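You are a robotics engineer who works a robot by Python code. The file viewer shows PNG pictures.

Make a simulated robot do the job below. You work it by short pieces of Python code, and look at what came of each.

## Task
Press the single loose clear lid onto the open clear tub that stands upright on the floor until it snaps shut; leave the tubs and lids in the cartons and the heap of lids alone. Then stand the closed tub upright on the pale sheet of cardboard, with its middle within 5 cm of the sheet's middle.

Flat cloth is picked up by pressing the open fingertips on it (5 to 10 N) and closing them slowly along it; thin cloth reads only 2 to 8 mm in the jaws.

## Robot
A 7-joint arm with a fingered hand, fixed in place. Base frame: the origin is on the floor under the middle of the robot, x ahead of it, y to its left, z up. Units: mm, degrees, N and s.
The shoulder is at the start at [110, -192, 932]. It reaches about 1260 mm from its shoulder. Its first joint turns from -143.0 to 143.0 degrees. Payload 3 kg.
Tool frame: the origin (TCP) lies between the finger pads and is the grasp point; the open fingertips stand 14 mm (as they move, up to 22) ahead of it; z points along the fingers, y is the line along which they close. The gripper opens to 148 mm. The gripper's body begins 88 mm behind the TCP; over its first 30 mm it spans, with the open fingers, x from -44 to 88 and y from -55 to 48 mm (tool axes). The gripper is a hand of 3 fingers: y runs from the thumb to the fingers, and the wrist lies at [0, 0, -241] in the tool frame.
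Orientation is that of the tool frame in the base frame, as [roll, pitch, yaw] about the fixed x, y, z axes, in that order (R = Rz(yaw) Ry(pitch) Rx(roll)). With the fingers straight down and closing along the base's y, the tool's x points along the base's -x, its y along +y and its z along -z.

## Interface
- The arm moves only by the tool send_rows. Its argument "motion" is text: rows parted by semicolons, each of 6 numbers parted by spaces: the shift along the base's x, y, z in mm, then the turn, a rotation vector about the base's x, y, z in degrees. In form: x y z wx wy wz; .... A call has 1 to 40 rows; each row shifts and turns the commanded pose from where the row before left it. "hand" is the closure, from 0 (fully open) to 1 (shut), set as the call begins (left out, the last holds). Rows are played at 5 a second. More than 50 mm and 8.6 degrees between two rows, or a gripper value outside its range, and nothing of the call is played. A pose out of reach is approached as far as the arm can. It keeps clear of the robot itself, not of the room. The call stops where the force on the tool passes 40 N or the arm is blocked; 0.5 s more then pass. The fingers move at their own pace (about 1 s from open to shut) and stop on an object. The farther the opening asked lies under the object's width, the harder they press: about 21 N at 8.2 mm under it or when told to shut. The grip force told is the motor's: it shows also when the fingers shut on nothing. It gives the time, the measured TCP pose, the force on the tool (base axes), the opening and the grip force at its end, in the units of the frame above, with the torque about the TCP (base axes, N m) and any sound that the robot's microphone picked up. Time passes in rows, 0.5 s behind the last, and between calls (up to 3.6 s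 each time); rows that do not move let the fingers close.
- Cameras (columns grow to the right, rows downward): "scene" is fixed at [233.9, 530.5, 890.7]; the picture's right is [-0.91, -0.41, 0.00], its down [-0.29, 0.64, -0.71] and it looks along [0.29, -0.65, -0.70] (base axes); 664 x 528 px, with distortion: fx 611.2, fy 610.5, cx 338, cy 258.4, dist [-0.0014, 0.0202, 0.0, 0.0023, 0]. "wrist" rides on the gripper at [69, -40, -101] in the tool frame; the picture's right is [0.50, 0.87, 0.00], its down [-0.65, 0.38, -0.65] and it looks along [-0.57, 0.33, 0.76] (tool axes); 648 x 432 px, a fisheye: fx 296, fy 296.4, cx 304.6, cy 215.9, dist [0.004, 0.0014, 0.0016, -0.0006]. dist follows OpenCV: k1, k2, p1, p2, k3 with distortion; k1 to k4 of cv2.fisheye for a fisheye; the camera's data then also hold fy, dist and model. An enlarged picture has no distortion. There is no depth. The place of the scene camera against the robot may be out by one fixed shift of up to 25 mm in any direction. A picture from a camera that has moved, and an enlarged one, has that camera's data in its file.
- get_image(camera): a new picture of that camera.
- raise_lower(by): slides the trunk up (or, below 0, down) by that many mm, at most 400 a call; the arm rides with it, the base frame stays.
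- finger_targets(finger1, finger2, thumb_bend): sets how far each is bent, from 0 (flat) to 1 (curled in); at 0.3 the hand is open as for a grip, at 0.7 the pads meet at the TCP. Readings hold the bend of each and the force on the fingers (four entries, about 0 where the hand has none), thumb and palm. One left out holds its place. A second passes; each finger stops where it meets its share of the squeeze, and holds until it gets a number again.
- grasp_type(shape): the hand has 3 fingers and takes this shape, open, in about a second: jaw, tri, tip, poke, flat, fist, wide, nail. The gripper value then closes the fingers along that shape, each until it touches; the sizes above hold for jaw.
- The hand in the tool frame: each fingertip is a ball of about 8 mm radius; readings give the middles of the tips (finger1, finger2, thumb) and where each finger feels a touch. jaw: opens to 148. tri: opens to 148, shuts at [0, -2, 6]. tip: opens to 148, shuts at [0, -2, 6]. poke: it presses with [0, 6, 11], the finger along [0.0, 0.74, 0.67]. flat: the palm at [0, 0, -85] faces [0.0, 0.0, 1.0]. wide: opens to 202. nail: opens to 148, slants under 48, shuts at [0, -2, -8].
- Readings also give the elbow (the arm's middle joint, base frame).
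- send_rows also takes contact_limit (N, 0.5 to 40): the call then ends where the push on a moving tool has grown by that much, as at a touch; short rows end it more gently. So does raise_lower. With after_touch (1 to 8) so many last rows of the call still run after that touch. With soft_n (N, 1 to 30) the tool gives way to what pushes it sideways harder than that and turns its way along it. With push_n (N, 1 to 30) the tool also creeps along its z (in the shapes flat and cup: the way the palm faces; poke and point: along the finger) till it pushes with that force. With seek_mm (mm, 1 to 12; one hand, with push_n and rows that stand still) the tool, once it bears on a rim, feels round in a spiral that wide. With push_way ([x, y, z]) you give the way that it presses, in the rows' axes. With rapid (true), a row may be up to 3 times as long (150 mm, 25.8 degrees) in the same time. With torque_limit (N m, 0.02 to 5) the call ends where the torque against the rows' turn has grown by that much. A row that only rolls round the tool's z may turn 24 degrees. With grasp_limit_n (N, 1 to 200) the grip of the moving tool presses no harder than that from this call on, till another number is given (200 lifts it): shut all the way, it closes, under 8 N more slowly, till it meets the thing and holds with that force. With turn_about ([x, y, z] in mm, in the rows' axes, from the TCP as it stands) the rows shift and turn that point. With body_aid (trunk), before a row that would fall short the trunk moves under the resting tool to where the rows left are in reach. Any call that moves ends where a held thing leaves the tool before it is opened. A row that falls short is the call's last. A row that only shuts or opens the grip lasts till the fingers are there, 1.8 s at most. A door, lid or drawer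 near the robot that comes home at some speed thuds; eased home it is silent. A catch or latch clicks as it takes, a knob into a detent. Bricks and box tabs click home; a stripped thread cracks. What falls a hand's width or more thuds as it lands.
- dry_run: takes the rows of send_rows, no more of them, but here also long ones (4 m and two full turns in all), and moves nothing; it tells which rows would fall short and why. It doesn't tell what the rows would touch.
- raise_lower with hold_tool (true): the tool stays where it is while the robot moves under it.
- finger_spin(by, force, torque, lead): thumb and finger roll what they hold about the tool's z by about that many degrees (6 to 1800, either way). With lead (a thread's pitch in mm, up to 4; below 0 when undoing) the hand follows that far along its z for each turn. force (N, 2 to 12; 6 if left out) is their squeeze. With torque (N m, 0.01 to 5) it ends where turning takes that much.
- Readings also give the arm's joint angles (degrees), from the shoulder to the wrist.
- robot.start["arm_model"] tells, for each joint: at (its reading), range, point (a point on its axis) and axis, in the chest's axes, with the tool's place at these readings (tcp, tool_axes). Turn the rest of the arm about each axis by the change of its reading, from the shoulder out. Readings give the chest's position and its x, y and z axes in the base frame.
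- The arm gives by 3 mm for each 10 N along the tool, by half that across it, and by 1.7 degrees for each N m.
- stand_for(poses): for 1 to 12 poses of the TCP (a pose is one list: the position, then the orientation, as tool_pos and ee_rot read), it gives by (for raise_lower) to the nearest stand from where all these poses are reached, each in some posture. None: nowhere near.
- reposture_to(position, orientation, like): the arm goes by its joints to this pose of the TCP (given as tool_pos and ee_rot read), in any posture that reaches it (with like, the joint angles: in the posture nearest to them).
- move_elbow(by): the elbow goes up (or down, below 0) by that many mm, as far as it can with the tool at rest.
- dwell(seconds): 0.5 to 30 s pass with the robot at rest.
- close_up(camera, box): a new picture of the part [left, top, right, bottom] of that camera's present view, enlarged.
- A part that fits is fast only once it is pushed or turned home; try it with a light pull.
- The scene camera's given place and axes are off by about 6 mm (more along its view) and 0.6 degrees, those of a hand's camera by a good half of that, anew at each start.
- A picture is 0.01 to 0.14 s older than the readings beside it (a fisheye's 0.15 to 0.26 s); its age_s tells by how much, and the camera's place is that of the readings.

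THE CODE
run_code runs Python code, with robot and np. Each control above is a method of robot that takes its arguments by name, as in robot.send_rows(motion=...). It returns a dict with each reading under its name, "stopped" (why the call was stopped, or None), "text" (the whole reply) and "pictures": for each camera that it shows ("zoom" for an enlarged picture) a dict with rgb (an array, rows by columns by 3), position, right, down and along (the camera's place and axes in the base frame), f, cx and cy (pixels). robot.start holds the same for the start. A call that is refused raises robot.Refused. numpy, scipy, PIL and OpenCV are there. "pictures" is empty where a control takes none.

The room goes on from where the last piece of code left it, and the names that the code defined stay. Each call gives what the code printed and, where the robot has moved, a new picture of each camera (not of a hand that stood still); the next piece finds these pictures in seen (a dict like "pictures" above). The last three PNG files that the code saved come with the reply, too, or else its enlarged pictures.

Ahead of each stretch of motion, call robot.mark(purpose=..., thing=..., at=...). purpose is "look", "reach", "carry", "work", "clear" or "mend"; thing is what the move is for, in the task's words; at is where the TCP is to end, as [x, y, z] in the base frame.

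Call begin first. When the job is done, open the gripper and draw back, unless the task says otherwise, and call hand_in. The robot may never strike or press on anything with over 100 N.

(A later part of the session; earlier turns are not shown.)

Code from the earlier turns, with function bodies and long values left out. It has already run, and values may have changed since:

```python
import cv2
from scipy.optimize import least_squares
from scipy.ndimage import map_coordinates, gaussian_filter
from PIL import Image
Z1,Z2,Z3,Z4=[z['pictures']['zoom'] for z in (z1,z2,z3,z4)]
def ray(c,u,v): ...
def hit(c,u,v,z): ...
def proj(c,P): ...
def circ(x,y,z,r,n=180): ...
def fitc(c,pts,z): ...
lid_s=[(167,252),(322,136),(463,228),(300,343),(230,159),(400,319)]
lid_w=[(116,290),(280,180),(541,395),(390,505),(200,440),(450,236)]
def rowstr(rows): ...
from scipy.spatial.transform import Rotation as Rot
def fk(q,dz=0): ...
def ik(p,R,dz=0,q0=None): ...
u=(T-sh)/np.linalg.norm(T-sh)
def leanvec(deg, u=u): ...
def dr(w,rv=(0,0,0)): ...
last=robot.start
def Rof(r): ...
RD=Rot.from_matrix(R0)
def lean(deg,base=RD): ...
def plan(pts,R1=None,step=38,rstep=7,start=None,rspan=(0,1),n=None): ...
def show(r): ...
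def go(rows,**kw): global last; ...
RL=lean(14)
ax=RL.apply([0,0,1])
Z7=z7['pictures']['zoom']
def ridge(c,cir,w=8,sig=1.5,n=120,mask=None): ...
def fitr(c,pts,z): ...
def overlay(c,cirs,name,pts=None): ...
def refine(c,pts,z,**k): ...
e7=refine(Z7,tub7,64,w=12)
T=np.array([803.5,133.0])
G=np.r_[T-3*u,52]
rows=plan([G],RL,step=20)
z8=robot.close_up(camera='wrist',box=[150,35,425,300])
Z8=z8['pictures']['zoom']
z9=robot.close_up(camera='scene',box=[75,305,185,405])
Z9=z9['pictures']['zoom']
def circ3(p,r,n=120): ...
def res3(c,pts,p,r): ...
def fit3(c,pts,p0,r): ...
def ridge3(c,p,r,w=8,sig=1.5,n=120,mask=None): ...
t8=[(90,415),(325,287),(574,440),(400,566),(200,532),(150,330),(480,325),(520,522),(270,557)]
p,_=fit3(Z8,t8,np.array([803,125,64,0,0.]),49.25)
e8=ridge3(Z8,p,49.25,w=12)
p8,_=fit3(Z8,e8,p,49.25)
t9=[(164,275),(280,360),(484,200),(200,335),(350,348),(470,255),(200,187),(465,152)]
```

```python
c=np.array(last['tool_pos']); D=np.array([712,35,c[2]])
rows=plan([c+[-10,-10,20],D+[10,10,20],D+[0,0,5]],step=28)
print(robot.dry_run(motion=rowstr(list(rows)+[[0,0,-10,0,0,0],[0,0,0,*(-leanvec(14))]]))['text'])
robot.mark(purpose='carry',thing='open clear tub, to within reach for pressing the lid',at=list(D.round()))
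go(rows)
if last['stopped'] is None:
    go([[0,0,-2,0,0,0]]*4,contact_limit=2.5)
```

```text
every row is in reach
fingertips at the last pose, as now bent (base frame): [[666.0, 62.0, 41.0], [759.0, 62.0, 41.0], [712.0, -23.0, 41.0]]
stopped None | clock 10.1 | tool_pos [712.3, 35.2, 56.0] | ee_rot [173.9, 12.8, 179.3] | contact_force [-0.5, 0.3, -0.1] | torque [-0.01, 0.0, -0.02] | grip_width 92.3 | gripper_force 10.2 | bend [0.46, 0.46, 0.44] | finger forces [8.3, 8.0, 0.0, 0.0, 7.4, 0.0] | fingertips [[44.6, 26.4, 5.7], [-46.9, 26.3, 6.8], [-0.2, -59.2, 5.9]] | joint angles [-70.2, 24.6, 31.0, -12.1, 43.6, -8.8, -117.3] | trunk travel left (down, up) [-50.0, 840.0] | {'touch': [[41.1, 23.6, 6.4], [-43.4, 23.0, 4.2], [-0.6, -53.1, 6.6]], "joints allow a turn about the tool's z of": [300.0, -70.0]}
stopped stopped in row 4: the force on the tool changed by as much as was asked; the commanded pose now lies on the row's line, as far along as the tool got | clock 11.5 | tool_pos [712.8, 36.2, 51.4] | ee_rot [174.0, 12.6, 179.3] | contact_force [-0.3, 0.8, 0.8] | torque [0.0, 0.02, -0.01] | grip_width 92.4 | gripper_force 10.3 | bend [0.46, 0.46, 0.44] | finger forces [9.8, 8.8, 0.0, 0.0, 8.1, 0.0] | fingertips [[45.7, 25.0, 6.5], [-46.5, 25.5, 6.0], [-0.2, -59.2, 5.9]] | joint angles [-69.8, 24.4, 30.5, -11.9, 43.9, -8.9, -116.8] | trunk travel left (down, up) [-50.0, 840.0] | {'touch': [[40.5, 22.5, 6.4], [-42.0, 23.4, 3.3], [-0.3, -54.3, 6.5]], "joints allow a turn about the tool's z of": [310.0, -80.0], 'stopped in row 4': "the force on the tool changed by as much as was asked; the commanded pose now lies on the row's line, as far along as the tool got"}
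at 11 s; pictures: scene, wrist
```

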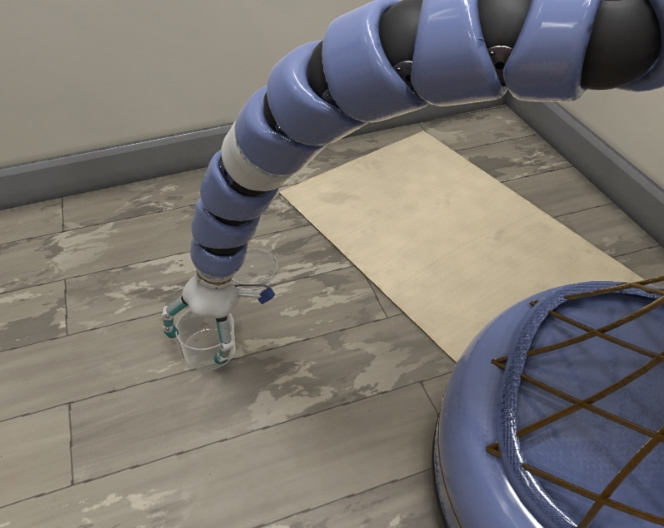

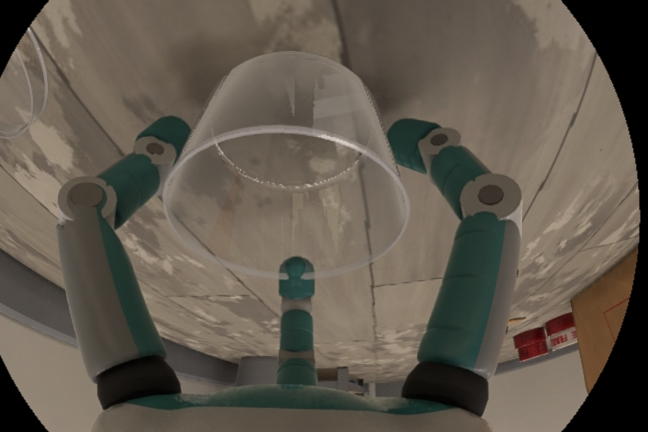

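```python
c=np.array(last['tool_pos'])
robot.mark(purpose='clear',thing='open clear tub',at=list((c-60*ax).round()))
go([[0]*6]*2,hand=0.06)
Lpre=np.array([747,-174,62.])
rows=plan([c-72*ax,[747,-174,112],Lpre],RD,step=32,rspan=(0.2,0.85))
print(rows.round(1))
d=robot.dry_run(motion=rowstr(list(rows)+[[0,0,-48,0,0,0]]))['text']; print(d)
if 'every row' in d and last['grip_width']>125:
    robot.mark(purpose='reach',thing='loose clear lid',at=[747,-174,16])
    go(rows)
```

```text
stopped None | clock 13.0 | tool_pos [711.6, 37.4, 52.2] | ee_rot [173.9, 12.7, 179.3] | contact_force [0.0, 0.9, 0.1] | torque [0.01, -0.03, 0.01] | grip_width 140.2 | gripper_force 0.0 | bend [0.32, 0.32, 0.32] | finger forces [0.0, 0.0, 0.0, 0.0, 0.0, 0.0] | fingertips [[68.7, 39.1, 6.0], [-66.1, 38.8, 6.1], [-0.1, -77.3, 6.2]] | joint angles [-69.9, 24.4, 30.6, -12.0, 44.1, -8.8, -117.1] | trunk travel left (down, up) [-50.0, 840.0] | {'mean force': [-0.2, -0.13, 0.55], "joints allow a turn about the tool's z of": [310.0, -80.0]}
[[ -2.1  -1.2  10.   -0.    0.    0. ]
 [ -4.2  -2.5  20.1  -0.    0.    0. ]
 [ -4.7  -9.4  28.6  -0.    0.    0. ]
 [  4.5 -28.2   8.9  -0.9   2.    0. ]
 [  7.4 -30.1  -1.4  -0.9   2.    0. ]
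 [  7.4 -30.1  -1.4  -0.9   2.    0. ]
 [  7.4 -30.1  -1.4  -0.9   2.    0. ]
 [  7.4 -30.1  -1.4  -0.9   2.    0. ]
 [  7.4 -30.1  -1.5  -0.9   2.    0. ]
 [  4.8 -19.4 -19.7  -0.5   1.    0. ]
 [  0.   -0.2 -20.7  -0.    0.    0. ]
 [  0.    0.  -10.3  -0.    0.    0. ]]
every row is in reach
fingertips at the last pose, as now bent (base frame): [[679.0, -136.0, 8.0], [814.0, -137.0, 8.0], [747.0, -253.0, 8.0]]
stopped None | clock 16.3 | tool_pos [747.0, -176.5, 60.6] | ee_rot [-179.9, 0.0, -180.0] | contact_force [0.4, -1.2, -0.5] | torque [-0.02, -0.02, -0.03] | grip_width 140.5 | gripper_force 0.1 | bend [0.32, 0.32, 0.32] | finger forces [0.0, 0.1, 0.0, 0.0, 0.0, 0.0] | fingertips [[68.7, 39.1, 6.0], [-66.1, 38.8, 6.1], [0.1, -77.9, 5.9]] | joint angles [-40.6, 24.2, 24.1, -8.5, 18.3, -15.2, -109.2] | trunk travel left (down, up) [-50.0, 840.0] | {"joints allow a turn about the tool's z of": [280.0, -100.0]}
at 16 s; pictures: scene, wrist
```

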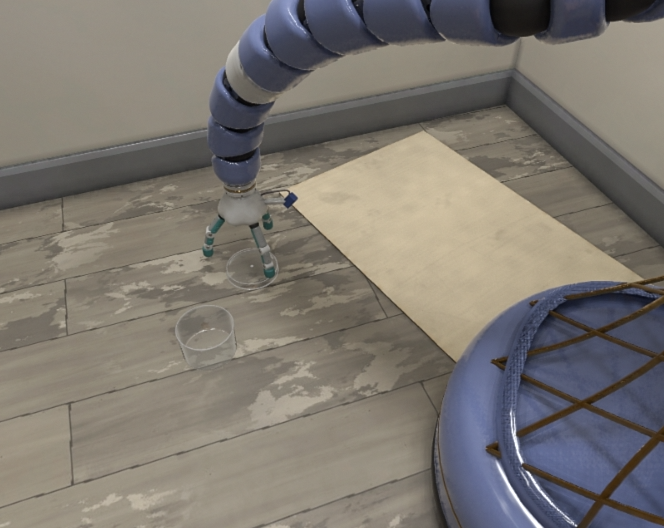

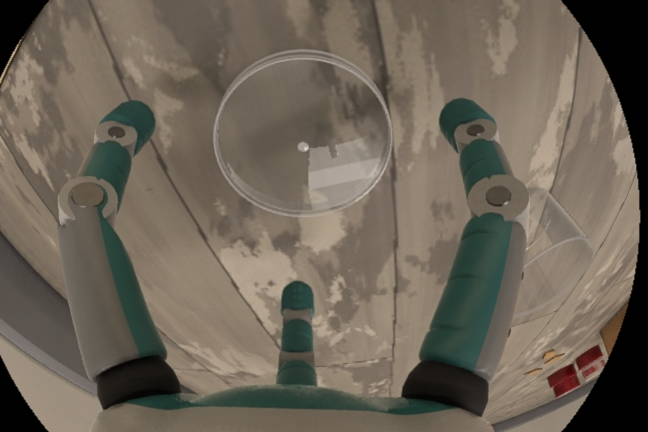

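```python
z10=robot.close_up(camera='wrist',box=[203,35,403,235]); Z10=z10['pictures']['zoom']
z11=robot.close_up(camera='scene',box=[155,295,255,380]); Z11=z11['pictures']['zoom']
r_lidpre=last
```

```text
at 16 s; pictures: 074_zoom.png, 075_zoom.png
```

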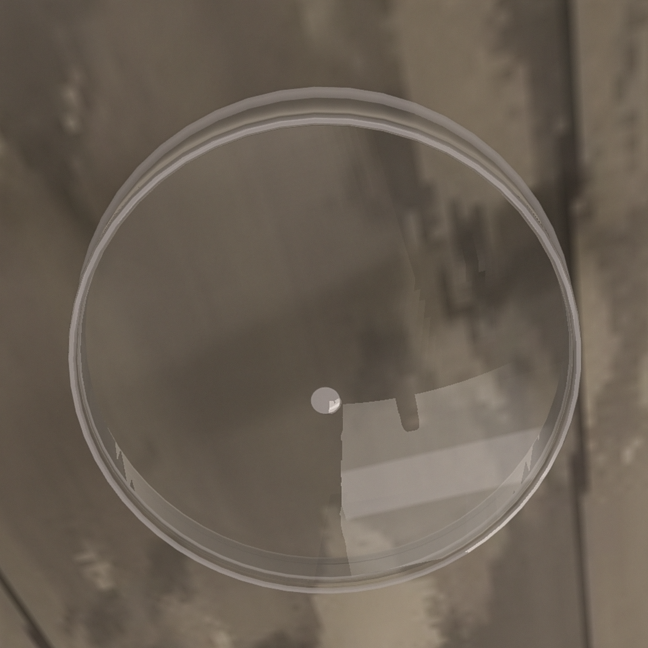

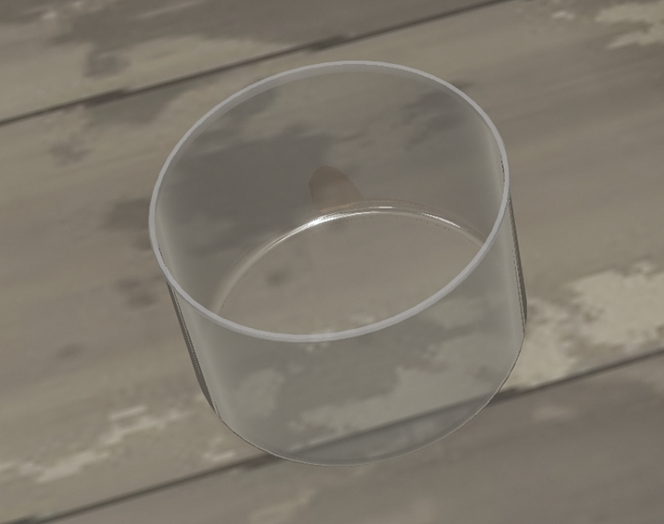

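```python
l10=[(72,355),(322,121),(579,340),(322,590),(150,187),(490,181),(140,520),(500,532)]
l10b=[(322,92),(200,124),(450,125),(130,187),(520,190)]
e10=refine(Z10,l10,13,w=5,sig=1.0); e3=refine(Z3,lid_w,13,w=5); e2=refine(Z2,lid_s,13,w=5)
for z in (10,12,13,14,16):
    print(z,fitr(Z10,e10,z),fitr(Z3,e3,z),fitr(Z2,e2,z),hit(Z10,325.5,400.5,z)[:2],hit(Z3,333,353,z)[:2])
print(fitc(Z10,l10b,1))
t11=[(152,230),(350,64),(506,175),(305,338),(220,105),(450,90),(420,308),(190,300)]
e11=refine(Z11,t11,64); print(fitr(Z11,e11,64))
```

```text
10 (array([ 748.38, -176.45,   52.15]), np.float64(0.04), 120) (array([ 749.91, -179.56,   51.77]), np.float64(0.11), 120) (array([ 746.8 , -190.7 ,   50.74]), np.float64(0.1), 120) [ 747.82 -176.58] [ 748.79 -179.4 ]
12 (array([ 747.47, -176.96,   51.47]), np.float64(0.03), 120) (array([ 748.04, -179.38,   51.46]), np.float64(0.11), 120) (array([ 745.64, -189.06,   50.63]), np.float64(0.1), 120) [ 746.91 -177.09] [ 746.94 -179.22]
13 (array([ 747.01, -177.22,   51.13]), np.float64(0.03), 120) (array([ 747.11, -179.29,   51.31]), np.float64(0.11), 120) (array([ 745.05, -188.25,   50.57]), np.float64(0.1), 120) [ 746.46 -177.34] [ 746.01 -179.13]
14 (array([ 746.56, -177.47,   50.79]), np.float64(0.03), 120) (array([ 746.18, -179.2 ,   51.16]), np.float64(0.11), 120) (array([ 744.47, -187.43,   50.51]), np.float64(0.1), 120) [ 746.01 -177.6 ] [ 745.08 -179.04]
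16 (array([ 745.65, -177.98,   50.11]), np.float64(0.03), 120) (array([ 744.32, -179.02,   50.85]), np.float64(0.11), 120) (array([ 743.31, -185.79,   50.4 ]), np.float64(0.1), 120) [ 745.11 -178.1 ] [ 743.22 -178.85]
(array([ 744.5, -178.7,   50.4]), np.float64(0.12))
(array([715.73,  16.34,  49.21]), np.float64(0.08), 120)
at 16 s; pictures: none, as the robot has not moved
```

```python
robot.mark(purpose='reach',thing='loose clear lid',at=[746.7,-175,15.5])
rows=plan([[746.7,-175,21]],RD,step=20)
go(rows,hand=0.12)
if last['stopped'] is None:
    c=np.array(last['tool_pos']); d=np.array([746.7,-175,15.3])-c
    go([list(d/3)+[0,0,0]]*3,contact_limit=3)
```

```text
stopped None | clock 18.2 | tool_pos [747.9, -174.4, 23.2] | ee_rot [-179.9, 0.1, -180.0] | contact_force [-0.2, 0.6, 0.2] | torque [0.01, 0.02, -0.01] | grip_width 130.2 | gripper_force 0.1 | bend [0.35, 0.35, 0.35] | finger forces [0.0, 0.0, 0.1, 0.0, 0.0, 0.1] | fingertips [[62.9, 36.8, 6.3], [-63.2, 36.9, 5.8], [-0.8, -73.3, 6.6]] | joint angles [-36.7, 21.6, 20.2, -6.2, 22.0, -15.9, -106.1] | trunk travel left (down, up) [-50.0, 840.0] | {"joints allow a turn about the tool's z of": [270.0, -80.0]}
stopped None | clock 19.4 | tool_pos [745.0, -174.5, 13.9] | ee_rot [-179.9, 0.1, -180.0] | contact_force [-0.1, 0.1, -0.3] | torque [0.04, -0.01, 0.04] | grip_width 130.2 | gripper_force 0.0 | bend [0.35, 0.35, 0.35] | finger forces [0.1, 0.1, 0.0, 0.1, 0.0, 0.0] | fingertips [[62.9, 36.8, 6.3], [-63.2, 36.9, 5.8], [-0.8, -73.3, 6.6]] | joint angles [-36.0, 21.1, 19.6, -5.7, 22.4, -16.0, -105.4] | trunk travel left (down, up) [-50.0, 840.0] | {"joints allow a turn about the tool's z of": [270.0, -80.0]}
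at 19 s; pictures: scene, wrist
```

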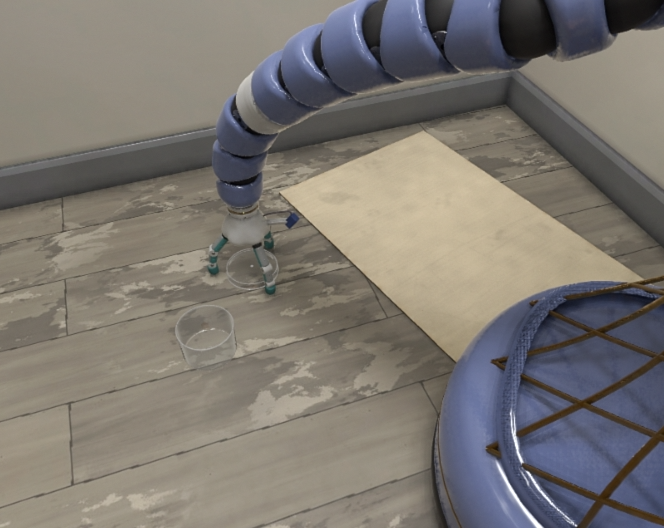

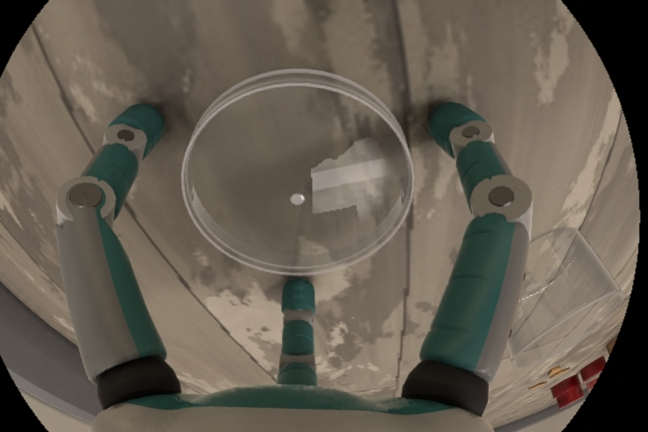

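```python
z12=robot.close_up(camera='wrist',box=[165,50,430,300]); Z12=z12['pictures']['zoom']; r12=last
go([[0,0,0.7,0,0,0]]+[[0]*6]*5,hand=1,grasp_limit_n=18)
z13=robot.close_up(camera='wrist',box=[165,50,430,300]); Z13=z13['pictures']['zoom']; r13=last
```

```text
stopped None | clock 22.5 | tool_pos [745.9, -175.1, 14.5] | ee_rot [-179.9, 0.1, -180.0] | contact_force [0.5, -0.1, 0.7] | torque [-0.01, 0.02, 0.0] | grip_width 97.7 | gripper_force 18.3 | bend [0.43, 0.45, 0.43] | finger forces [15.6, 15.4, 0.0, 0.0, 12.7, 0.0] | fingertips [[49.1, 26.8, 5.6], [-47.0, 26.1, 5.8], [1.0, -62.2, 6.7]] | joint angles [-36.1, 21.2, 19.6, -5.8, 22.4, -16.0, -105.5] | trunk travel left (down, up) [-50.0, 840.0] | {'mean force': [-0.17, -0.01, 0.3], 'touch': [[45.3, 25.0, 5.4], [-42.4, 23.4, 5.8], [-0.6, -56.8, 5.3]], "joints allow a turn about the tool's z of": [270.0, -80.0]}
at 23 s; pictures: scene, wrist, 079_zoom.png, 081_zoom.png
```

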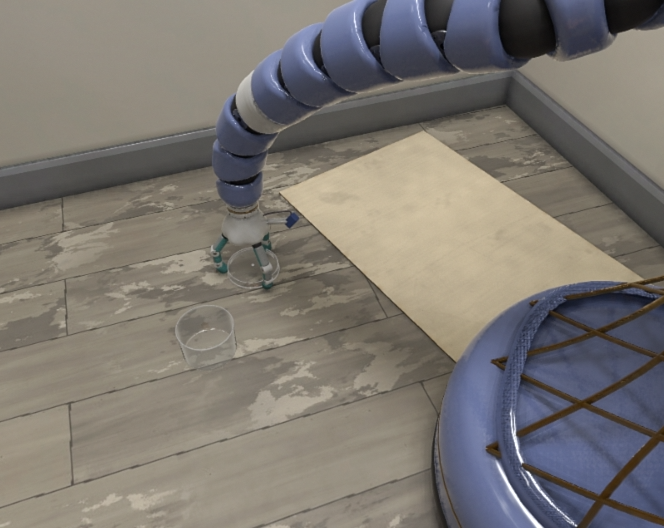

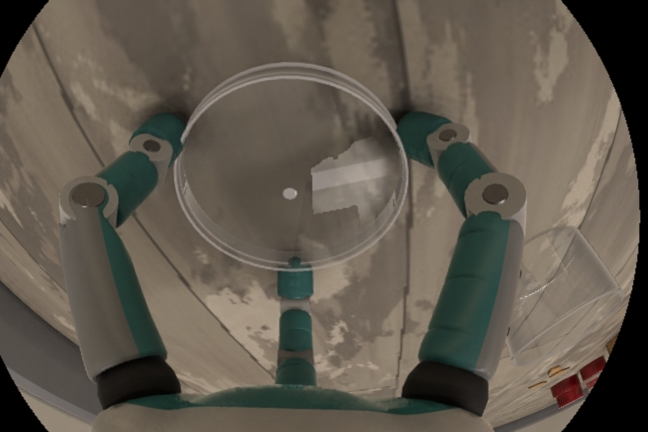

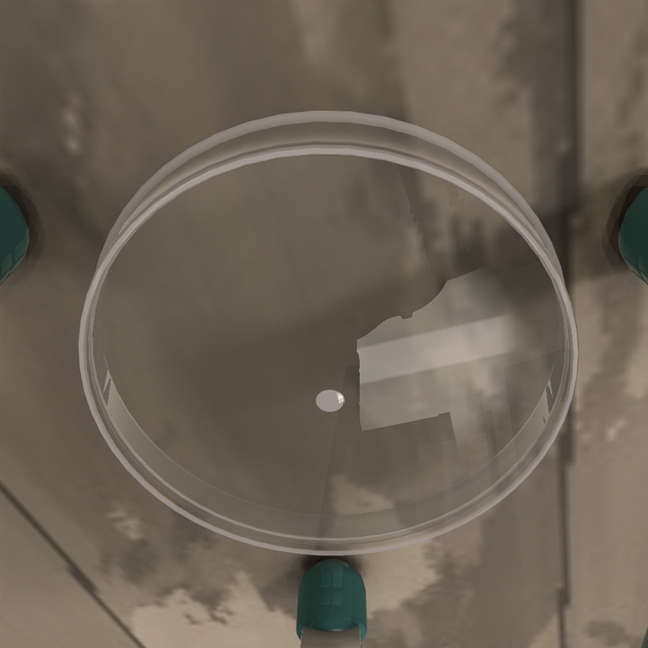

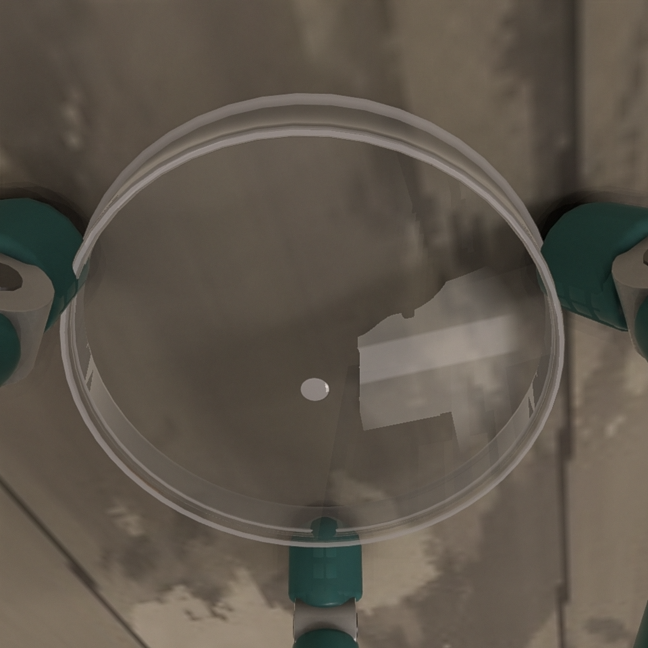

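```python
l12=[(83,345),(328,151),(575,345),(328,552),(150,214),(500,213),(150,485),(500,493)]
l13=[(65,330),(312,132),(562,335),(312,544),(140,192),(480,192),(140,478),(480,487)]
e12=refine(Z12,l12,13.5,w=5,sig=1.0); e13=refine(Z13,l13,13.5,w=5,sig=1.0)
for z in (13,13.5,14,15):
    print(z,fitr(Z10,e10,z),fitr(Z12,e12,z),fitr(Z13,e13,z))
for Z,e in ((Z10,e10),(Z12,e12),(Z13,e13)): print(fit3(Z,e,np.array([746,-178,13.5,0,0]),51.0))
pl=fit3(Z13,e13,np.array([746,-178,13.5,0,0]),51.0)[0]
off=pl[:3]-np.array(r13['tool_pos']); print('lid off',off)
c=np.array(last['tool_pos'])
tubxy=np.array([716.2,30.3])
H=np.r_[tubxy-off[:2],92]
rows=plan([c+[0,5,88],H+[3,-25,10],H],RD,step=30)
print(rows.round(1))
d=robot.dry_run(motion=rowstr(list(rows)+[[0,0,-45,0,0,0]]))['text']; print(d)
if 'every row' in d:
    robot.mark(purpose='carry',thing='loose clear lid, onto the open tub',at=list(np.r_[H[:2],68].round()))
    go(rows)
    z14=robot.close_up(camera='wrist',box=[165,30,430,300]); Z14=z14['pictures']['zoom']; r14=last
    z15=robot.close_up(camera='scene',box=[150,270,265,380]); Z15=z15['pictures']['zoom']
```

```text
13 (array([ 747.01, -177.22,   51.13]), np.float64(0.03), 120) (array([ 747.11, -177.38,   51.54]), np.float64(0.09), 120) (array([ 746.56, -182.26,   51.49]), np.float64(0.04), 117)
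13.5 (array([ 746.78, -177.34,   50.96]), np.float64(0.03), 120) (array([ 746.76, -177.56,   51.29]), np.float64(0.09), 120) (array([ 746.22, -182.42,   51.24]), np.float64(0.04), 117)
14 (array([ 746.56, -177.47,   50.79]), np.float64(0.03), 120) (array([ 746.41, -177.74,   51.03]), np.float64(0.09), 120) (array([ 745.88, -182.58,   50.99]), np.float64(0.04), 117)
15 (array([ 746.1 , -177.72,   50.45]), np.float64(0.03), 120) (array([ 745.71, -178.1 ,   50.53]), np.float64(0.09), 120) (array([ 745.19, -182.91,   50.49]), np.float64(0.04), 117)
(array([ 746.8 , -177.25,   13.44,   -0.25,   -0.04]), np.float64(0.03))
(array([ 746.28, -177.6 ,   14.06,   -0.35,   -0.2 ]), np.float64(0.02))
(array([ 745.86, -182.51,   13.98,   -0.14,   -0.05]), np.float64(0.03))
lid off [-0.04 -7.41 -0.52]
[[ 0.   0.5  9.5  0.   0.   0. ]
 [ 0.   1.1 19.   0.   0.   0. ]
 [-0.1  2.2 28.5  0.   0.   0. ]
 [-1.8 14.  23.9  0.   0.   0. ]
 [-3.9 26.9  7.   0.   0.   0. ]
 [-4.1 28.3 -0.1  0.   0.   0. ]
 [-4.1 28.3 -0.1  0.   0.   0. ]
 [-4.1 28.3 -0.1  0.   0.   0. ]
 [-4.1 28.3 -0.1  0.   0.   0. ]
 [-4.1 28.2 -0.9  0.   0.   0. ]
 [-2.3 18.  -5.6  0.   0.   0. ]
 [-1.1  8.8 -3.5  0.   0.   0. ]]
every row is in reach
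fingertips at the last pose, as now bent (base frame): [[666.0, 65.0, 42.0], [763.0, 64.0, 42.0], [716.0, -24.0, 41.0]]
stopped None | clock 25.8 | tool_pos [717.3, 38.9, 91.7] | ee_rot [179.8, 0.0, 179.9] | contact_force [-0.2, -1.0, 0.1] | torque [-0.01, -0.05, 0.03] | grip_width 97.0 | gripper_force 18.0 | bend [0.44, 0.45, 0.44] | finger forces [15.8, 15.2, 0.1, 0.0, 12.2, 0.1] | fingertips [[49.9, 27.1, 5.7], [-47.0, 26.1, 5.8], [0.1, -60.5, 6.4]] | joint angles [-55.6, 26.6, 23.0, -10.4, 11.5, -14.0, -88.6] | trunk travel left (down, up) [-50.0, 840.0] | {'touch': [[45.2, 24.4, 5.9], [-42.6, 23.9, 6.0], [0.0, -57.8, 7.5]], "joints allow a turn about the tool's z of": [260.0, -120.0]}
at 26 s; pictures: scene, wrist, 085_zoom.png, 086_zoom.png
```

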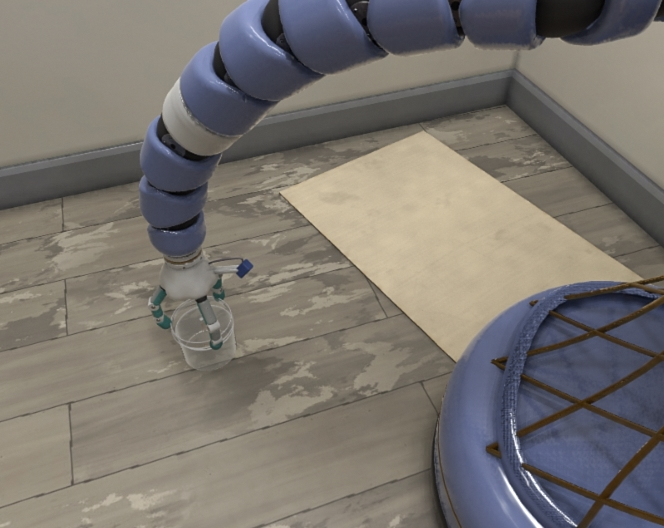

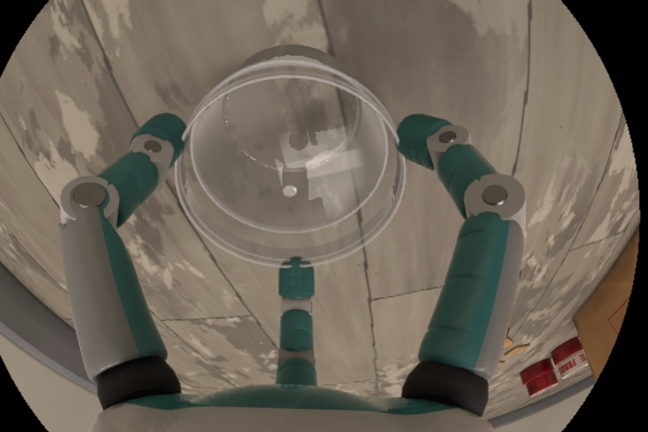

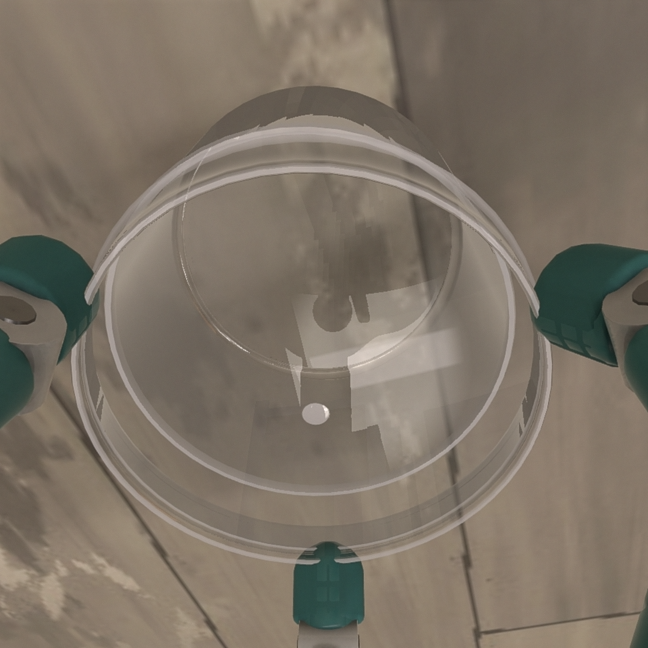

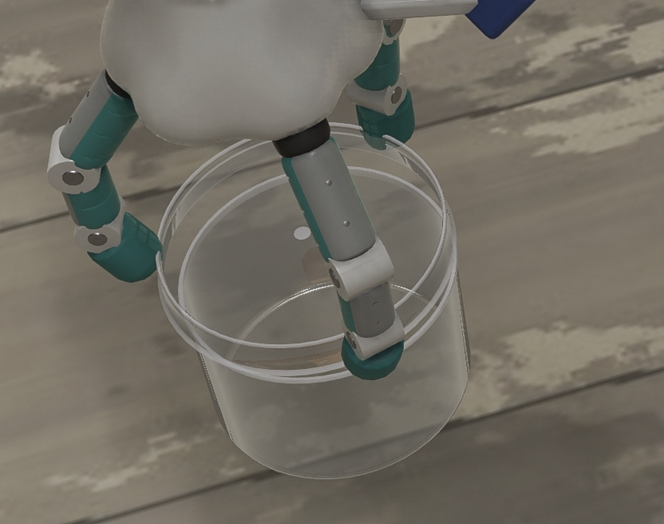

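```python
l14=[(74,365),(318,169),(549,370),(300,562),(150,230),(480,226),(150,506),(470,514)]
t14=[(108,305),(310,493),(513,310),(180,448),(440,452),(120,250),(503,255)]
pl,_=fit3(Z14,l14,np.array([717,31,91,0,0]),51.0)
for _ in range(2):
    el=ridge3(Z14,pl,51.0,w=4,sig=1.0,n=180); pl,rr=fit3(Z14,el,pl,51.0)
print('lid',pl,rr,len(el),'off',pl[:3]-r14['tool_pos'])
pt=np.r_[fitc(Z14,t14,64)[0][:2],64,0,0]
for _ in range(2):
    et=ridge3(Z14,pt,49.25,w=6,sig=1.3,n=180,mask=lambda a,b:b>255); f=fitr(Z14,et,64); pt[:2]=f[0][:2]
for z in (63,64,65): print('tub',z,fitr(Z14,et,z))
print('tub3',fit3(Z14,et,pt,49.25))
print('dot',hit(Z14,315.5,413.5,pl[2]+.5),hit(Z13,314.5,389,14.5))
im=Z14['rgb'].copy()
for P,col in ((circ3(pl,51,90),(255,0,0)),(circ3(pt,49.25,90),(0,255,0))):
    for p in proj(Z14,P): cv2.circle(im,(int(round(p[0])),int(round(p[1]))),1,col,-1)
Image.fromarray(im).save('o14.png')
# scene check
ls=[(159,255),(290,346),(446,210),(200,322),(420,160),(225,150),(420,288)]
print('scene lid',fitc(Z15,ls,91),hit(Z15,302.5,233,91.5),'scene tub',fitr(Z11,e11,64))
```

```text
lid [716.05  31.63  89.84  -1.34  -0.06] 0.03 169 off [-1.25 -7.27 -1.86]
tub 63 (array([716.3 ,  29.5 ,  50.52]), np.float64(0.04), 117)
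tub 64 (array([715.76,  29.26,  50.13]), np.float64(0.04), 117)
tub 65 (array([715.23,  29.02,  49.75]), np.float64(0.04), 117)
tub3 (array([714.71,  28.93,  66.31,  -0.39,   0.22]), np.float64(0.02))
dot [714.87  31.12  90.34] [ 744.66 -183.06   14.5 ]
scene lid (array([714.5,  20.3,  50.8]), np.float64(0.91)) [714.   21.5  91.5] scene tub (array([715.73,  16.34,  49.21]), np.float64(0.08), 120)
at 26 s; pictures: o14.png
```

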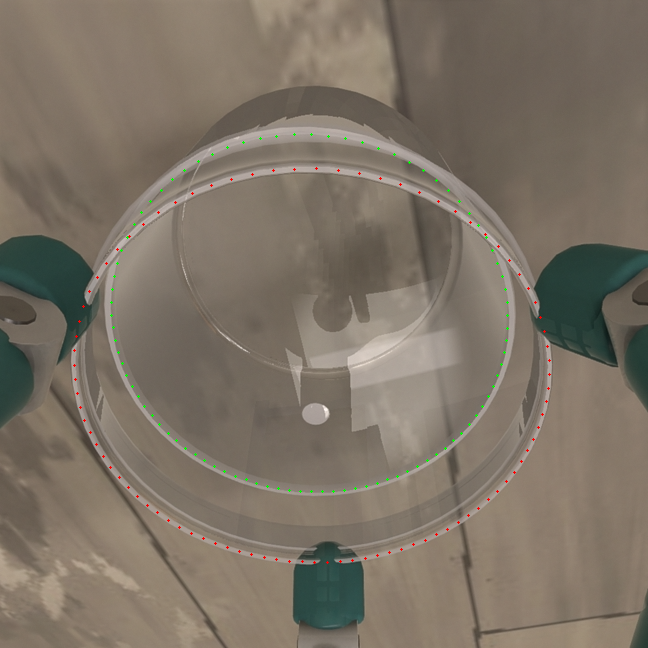

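```python
def measure(box=[165,30,430,300],pl0=None,pt0=None,name='o.png',tubmask=lambda a,b:b>255,wt=5):
    Z=robot.close_up(camera='wrist',box=box)['pictures']['zoom']
    pl=np.array(pl0,float)
    for w in (8,4,4):
        el=ridge3(Z,pl,51.0,w=w,sig=1.0,n=180); pl,rr=fit3(Z,el,pl,51.0)
    print('lid',pl,rr,len(el),'off',pl[:3]-last['tool_pos'])
    pt=np.array(pt0,float)
    for w in (wt+3,wt,wt):
        et=ridge3(Z,pt,49.7,w=w,sig=1.3,n=180,mask=tubmask); f=fitr(Z,et,pt[2]); pt[:2]=f[0][:2]
    print('tub',f,'tub3',fit3(Z,et,pt,49.7))
    im=Z['rgb'].copy()
    for P,col in ((circ3(pl,51,60),(255,0,0)),(circ3(pt,49.7,60),(0,255,0))):
        for p in proj(Z,P): cv2.circle(im,(int(round(p[0])),int(round(p[1]))),1,col,-1)
    Image.fromarray(im).save(name)
    return Z,pl,pt
go([[-0.5,-1.3,-3,0.45,0.15,0],[-0.5,-1.3,-3,0.45,0.15,0],[0,0,-2,0,0,0]],contact_limit=3)
c=np.array(last['tool_pos'])
Z16,pl,pt=measure(pl0=[*(c+[-1.25,-7.27,-1.86]),-0.4,0.2],pt0=[715.2,29,65.2,0,0])
```

```text
stopped None | clock 26.9 | tool_pos [714.2, 35.9, 84.1] | ee_rot [178.9, -0.4, -179.9] | contact_force [-1.1, -1.5, 0.3] | torque [0.01, 0.04, -0.01] | grip_width 97.0 | gripper_force 17.6 | bend [0.44, 0.45, 0.44] | finger forces [15.8, 15.3, 0.0, 0.1, 12.0, 0.0] | fingertips [[49.9, 27.1, 5.7], [-47.0, 26.1, 5.8], [0.1, -60.5, 6.4]] | joint angles [-53.8, 26.4, 22.2, -10.4, 13.4, -13.9, -90.3] | trunk travel left (down, up) [-57.0, 833.0] | {'touch': [[44.8, 24.9, 6.2], [-41.2, 24.1, 6.4], [0.0, -57.5, 7.4]], "joints allow a turn about the tool's z of": [260.0, -120.0]}
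lid [714.19  27.94  82.14  -0.85  -1.09] 0.13 107 off [-0.01 -7.96 -1.96]
tub (array([716.09,  28.45,  49.39]), np.float64(0.04), 126) tub3 (array([716.54,  28.8 ,  64.46,  -0.28,  -0.  ]), np.float64(0.02))
at 27 s; pictures: scene, wrist, o.png
```

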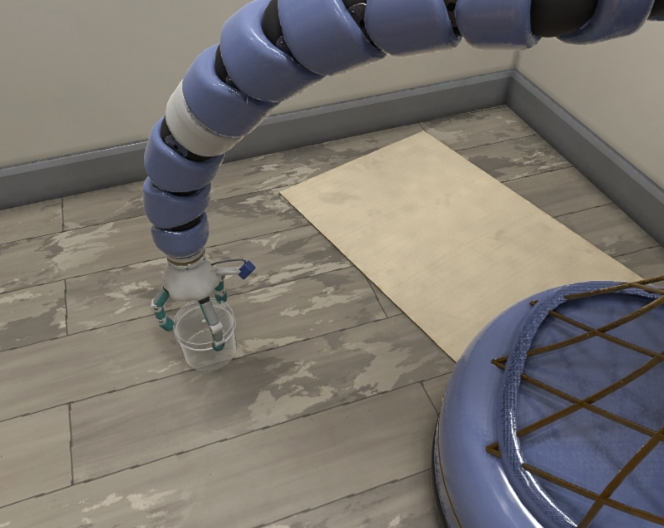

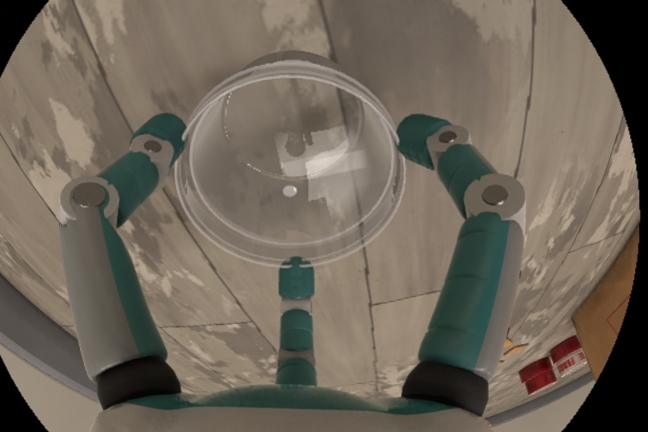

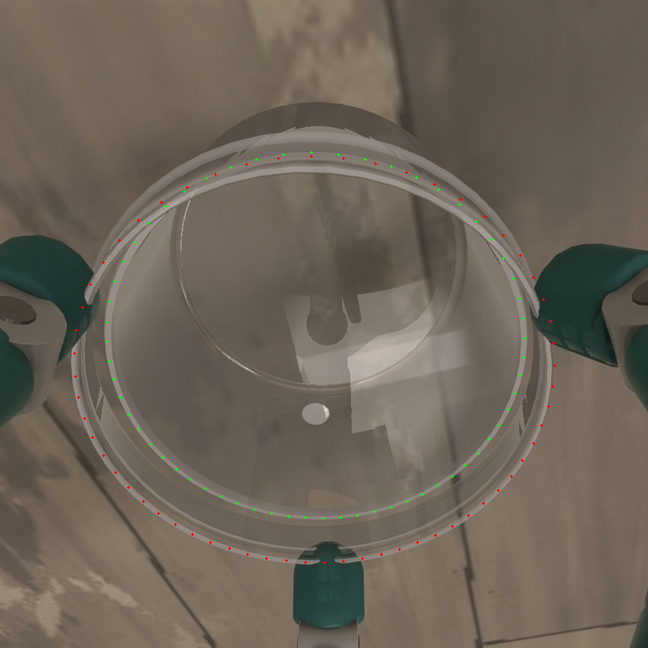

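```python
el14=el.copy()
def measure(name='o.png',pt0=(716,28.8,64.8,0,0),tubmask=lambda a,b:b>255,wt=5,lidpts=None):
    Z=robot.close_up(camera='wrist',box=[165,30,430,300])['pictures']['zoom']
    pl,_=fit3(Z,el14 if lidpts is None else lidpts,np.r_[np.array(last['tool_pos'])+[-1,-7,-2],0,0],51.0)
    for w in (4,4):
        e=ridge3(Z,pl,51.0,w=w,sig=1.0,n=180); pl,rr=fit3(Z,e,pl,51.0)
    print('lid',pl,rr,len(e),'off',pl[:3]-last['tool_pos'])
    pt=np.array(pt0,float)
    for w in (wt+3,wt,wt):
        et=ridge3(Z,pt,49.7,w=w,sig=1.3,n=180,mask=tubmask); pt,rr=fit3(Z,et,pt,49.7)
    print('tub',pt,rr,len(et),'lid-tub',pl-pt,' with r 49.25:',pl-fit3(Z,et,pt,49.25)[0])
    im=Z['rgb'].copy()
    for P,col in ((circ3(pl,51,60),(255,0,0)),(circ3(pt,49.7,60),(0,255,0))):
        for p in proj(Z,P): cv2.circle(im,(int(round(p[0])),int(round(p[1]))),1,col,-1)
    Image.fromarray(im).save(name)
    return Z,pl,pt
Z16,pl,pt=measure(pt0=(716.5,28.8,64.5,0,0))
z17=robot.close_up(camera='scene',box=[150,270,265,380]); Z17=z17['pictures']['zoom']
Image.fromarray(Z17['rgb']).save('s17.png')
```

```text
lid [716.14  28.    81.65  -0.37   0.39] 0.03 169 off [ 1.94 -7.9  -2.45]
tub [716.61  28.83  64.45  -0.29   0.08] 0.02 127 lid-tub [-0.47 -0.83 17.2  -0.08  0.31]  with r 49.25: [ 0.15 -0.5  16.1  -0.08  0.31]
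at 27 s; pictures: o.png, s17.png
```

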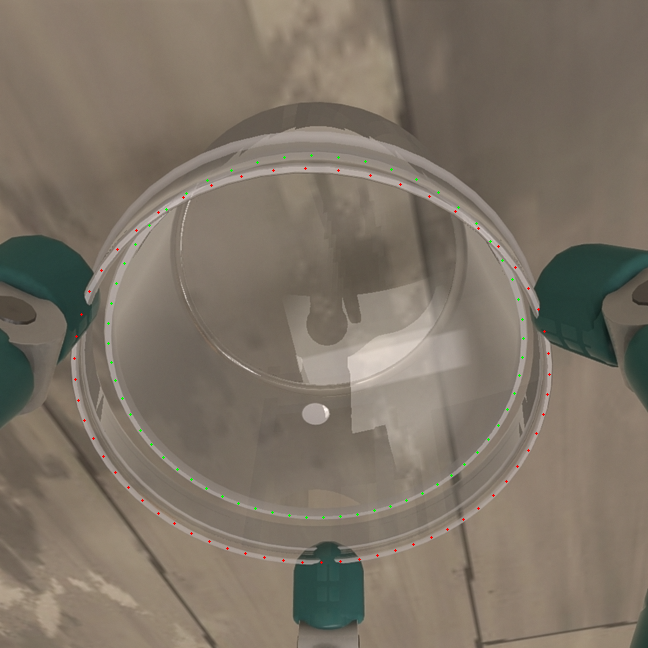

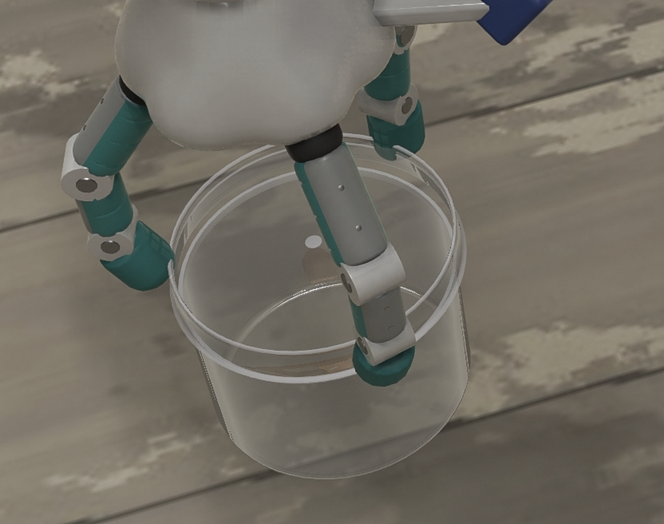

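```python
robot.mark(purpose='work',thing='press the lid onto the tub',at=[715,36.5,68])
go([[0.3,0.6,-2,0,0,0]]+[[0,0,-2,0,0,0]]*8,contact_limit=6)
print(last['text'])
Z18=robot.close_up(camera='wrist',box=[165,30,430,300])['pictures']['zoom']
Z19=robot.close_up(camera='scene',box=[150,270,265,380])['pictures']['zoom']
```

```text
stopped stopped in row 9: the force on the tool changed by as much as was asked; the commanded pose now lies on the row's line, as far along as the tool got | clock 29.5 | tool_pos [714.4, 37.0, 71.3] | ee_rot [178.9, -0.3, -179.9] | contact_force [-0.2, -0.3, 1.0] | torque [-0.01, -0.06, -0.02] | grip_width 97.2 | gripper_force 17.9 | bend [0.44, 0.46, 0.44] | finger forces [16.3, 16.5, 0.1, 0.1, 12.9, 0.1] | fingertips [[49.9, 27.1, 5.7], [-46.4, 25.7, 5.6], [0.2, -61.8, 6.8]] | joint angles [-52.5, 25.6, 20.8, -9.8, 15.1, -13.9, -89.8] | trunk travel left (down, up) [-57.0, 833.0] | {'touch': [[46.3, 25.3, 6.3], [-42.0, 24.3, 5.6], [-0.4, -56.4, 8.1]], "joints allow a turn about the tool's z of": [260.0, -120.0], 'heard': 'snap', 'stopped in row 9': "the force on the tool changed by as much as was asked; the commanded pose now lies on the row's line, as far along as the tool got"}
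clock: 29.5
tool_pos: [714.4, 37.0, 71.3]
ee_rot: [178.9, -0.3, -179.9]
contact_force: [-0.2, -0.3, 1.0]
torque: [-0.01, -0.06, -0.02]
grip_width: 97.2
gripper_force: 17.9
shape: jaw
bend: [0.44, 0.46, 0.44]
finger forces: [16.3, 16.5, 0.1, 0.1, 12.9, 0.1]
fingertips: [[49.9, 27.1, 5.7], [-46.4, 25.7, 5.6], [0.2, -61.8, 6.8]]
touch: [[46.3, 25.3, 6.3], [-42.0, 24.3, 5.6], [-0.4, -56.4, 8.1]]
joint angles: [-52.5, 25.6, 20.8, -9.8, 15.1, -13.9, -89.8]
elbow: [563.0, 22.5, 567.1]
joints allow a turn about the tool's z of: [260.0, -120.0]
trunk travel left (down, up): [-57.0, 833.0]
chest position: [-0.4, 2.0, 855.7]
chest axes: [[1.0, 0.0, 0.0011], [0.0, 1.0, -0.0024], [-0.0011, 0.0024, 1.0]]
heard: snap
stopped in row 9: the force on the tool changed by as much as was asked; the commanded pose now lies on the row's line, as far along as the tool got
at 30 s; pictures: scene, wrist, 094_zoom.png, 095_zoom.png
```

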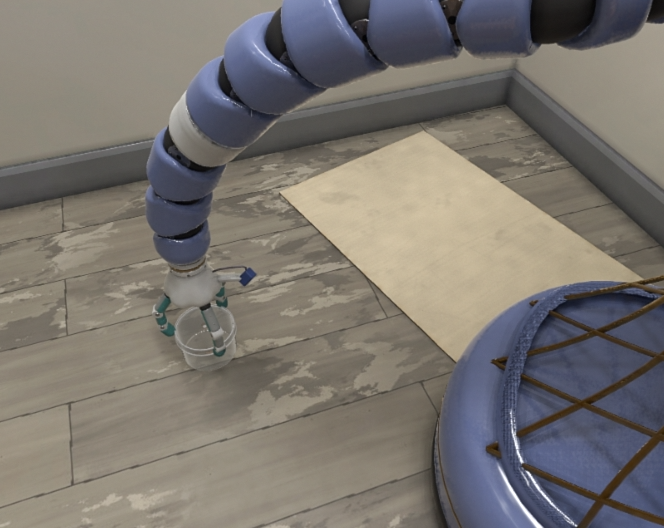

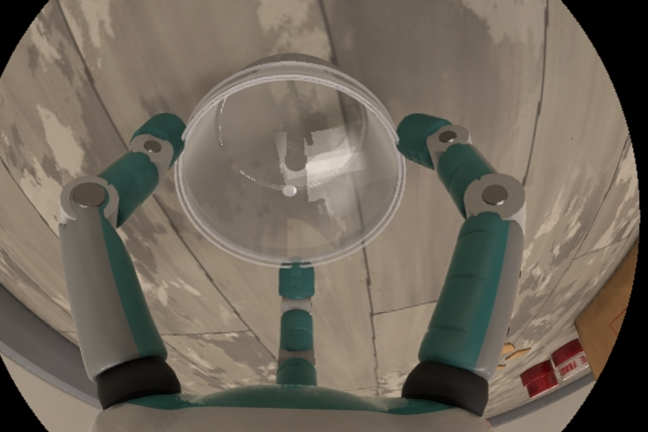

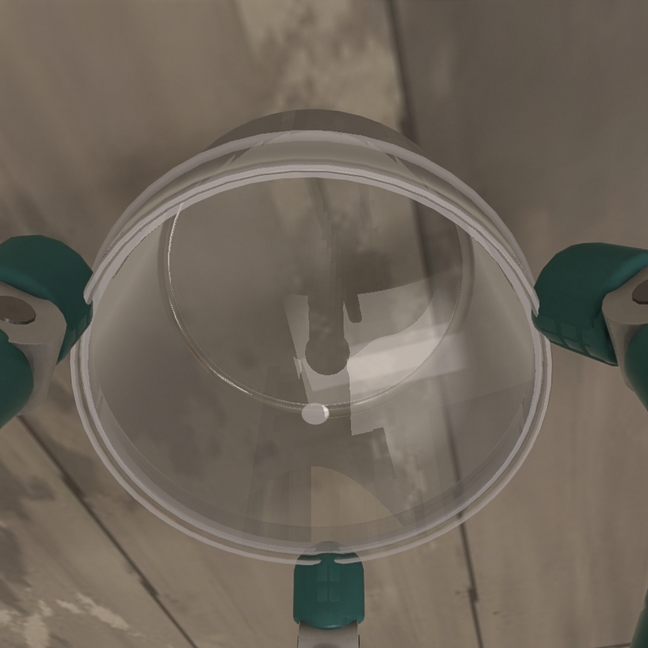

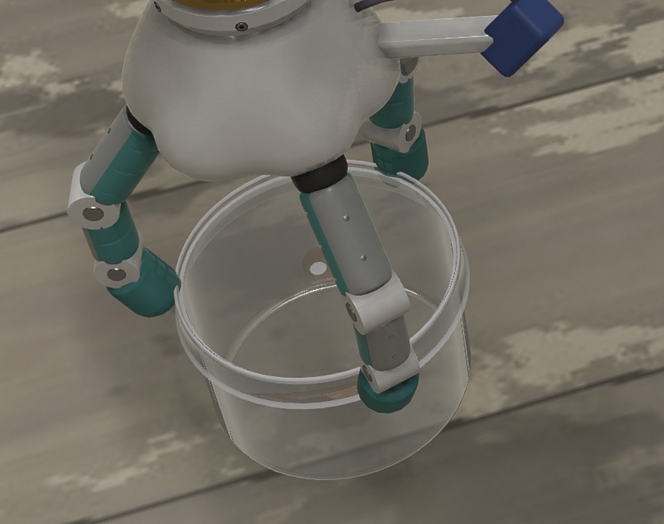

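```python
go([[0,0,-1.2,0,0,0]]*6,contact_limit=13)
Z20=robot.close_up(camera='wrist',box=[165,30,430,300])['pictures']['zoom']
Z21=robot.close_up(camera='scene',box=[150,270,265,380])['pictures']['zoom']
```

```text
stopped stopped in row 6: the force on the tool changed by as much as was asked; the commanded pose now lies on the row's line, as far along as the tool got | clock 31.3 | tool_pos [714.8, 37.4, 71.0] | ee_rot [178.9, -0.4, -179.9] | contact_force [-0.5, -0.5, 2.4] | torque [-0.06, -0.02, -0.01] | grip_width 96.7 | gripper_force 18.1 | bend [0.44, 0.46, 0.44] | finger forces [16.5, 17.5, 0.0, 0.0, 13.4, 0.0] | fingertips [[49.9, 27.1, 5.7], [-46.4, 25.7, 5.6], [0.2, -61.8, 6.8]] | joint angles [-52.3, 25.6, 20.6, -9.8, 15.1, -14.0, -89.6] | trunk travel left (down, up) [-58.0, 832.0] | {'touch': [[44.7, 25.1, 5.8], [-42.3, 23.6, 6.0], [-0.3, -56.6, 7.5]], "joints allow a turn about the tool's z of": [260.0, -120.0], 'stopped in row 6': "the force on the tool changed by as much as was asked; the commanded pose now lies on the row's line, as far along as the tool got"}
at 31 s; pictures: scene, wrist, 098_zoom.png, 099_zoom.png
```

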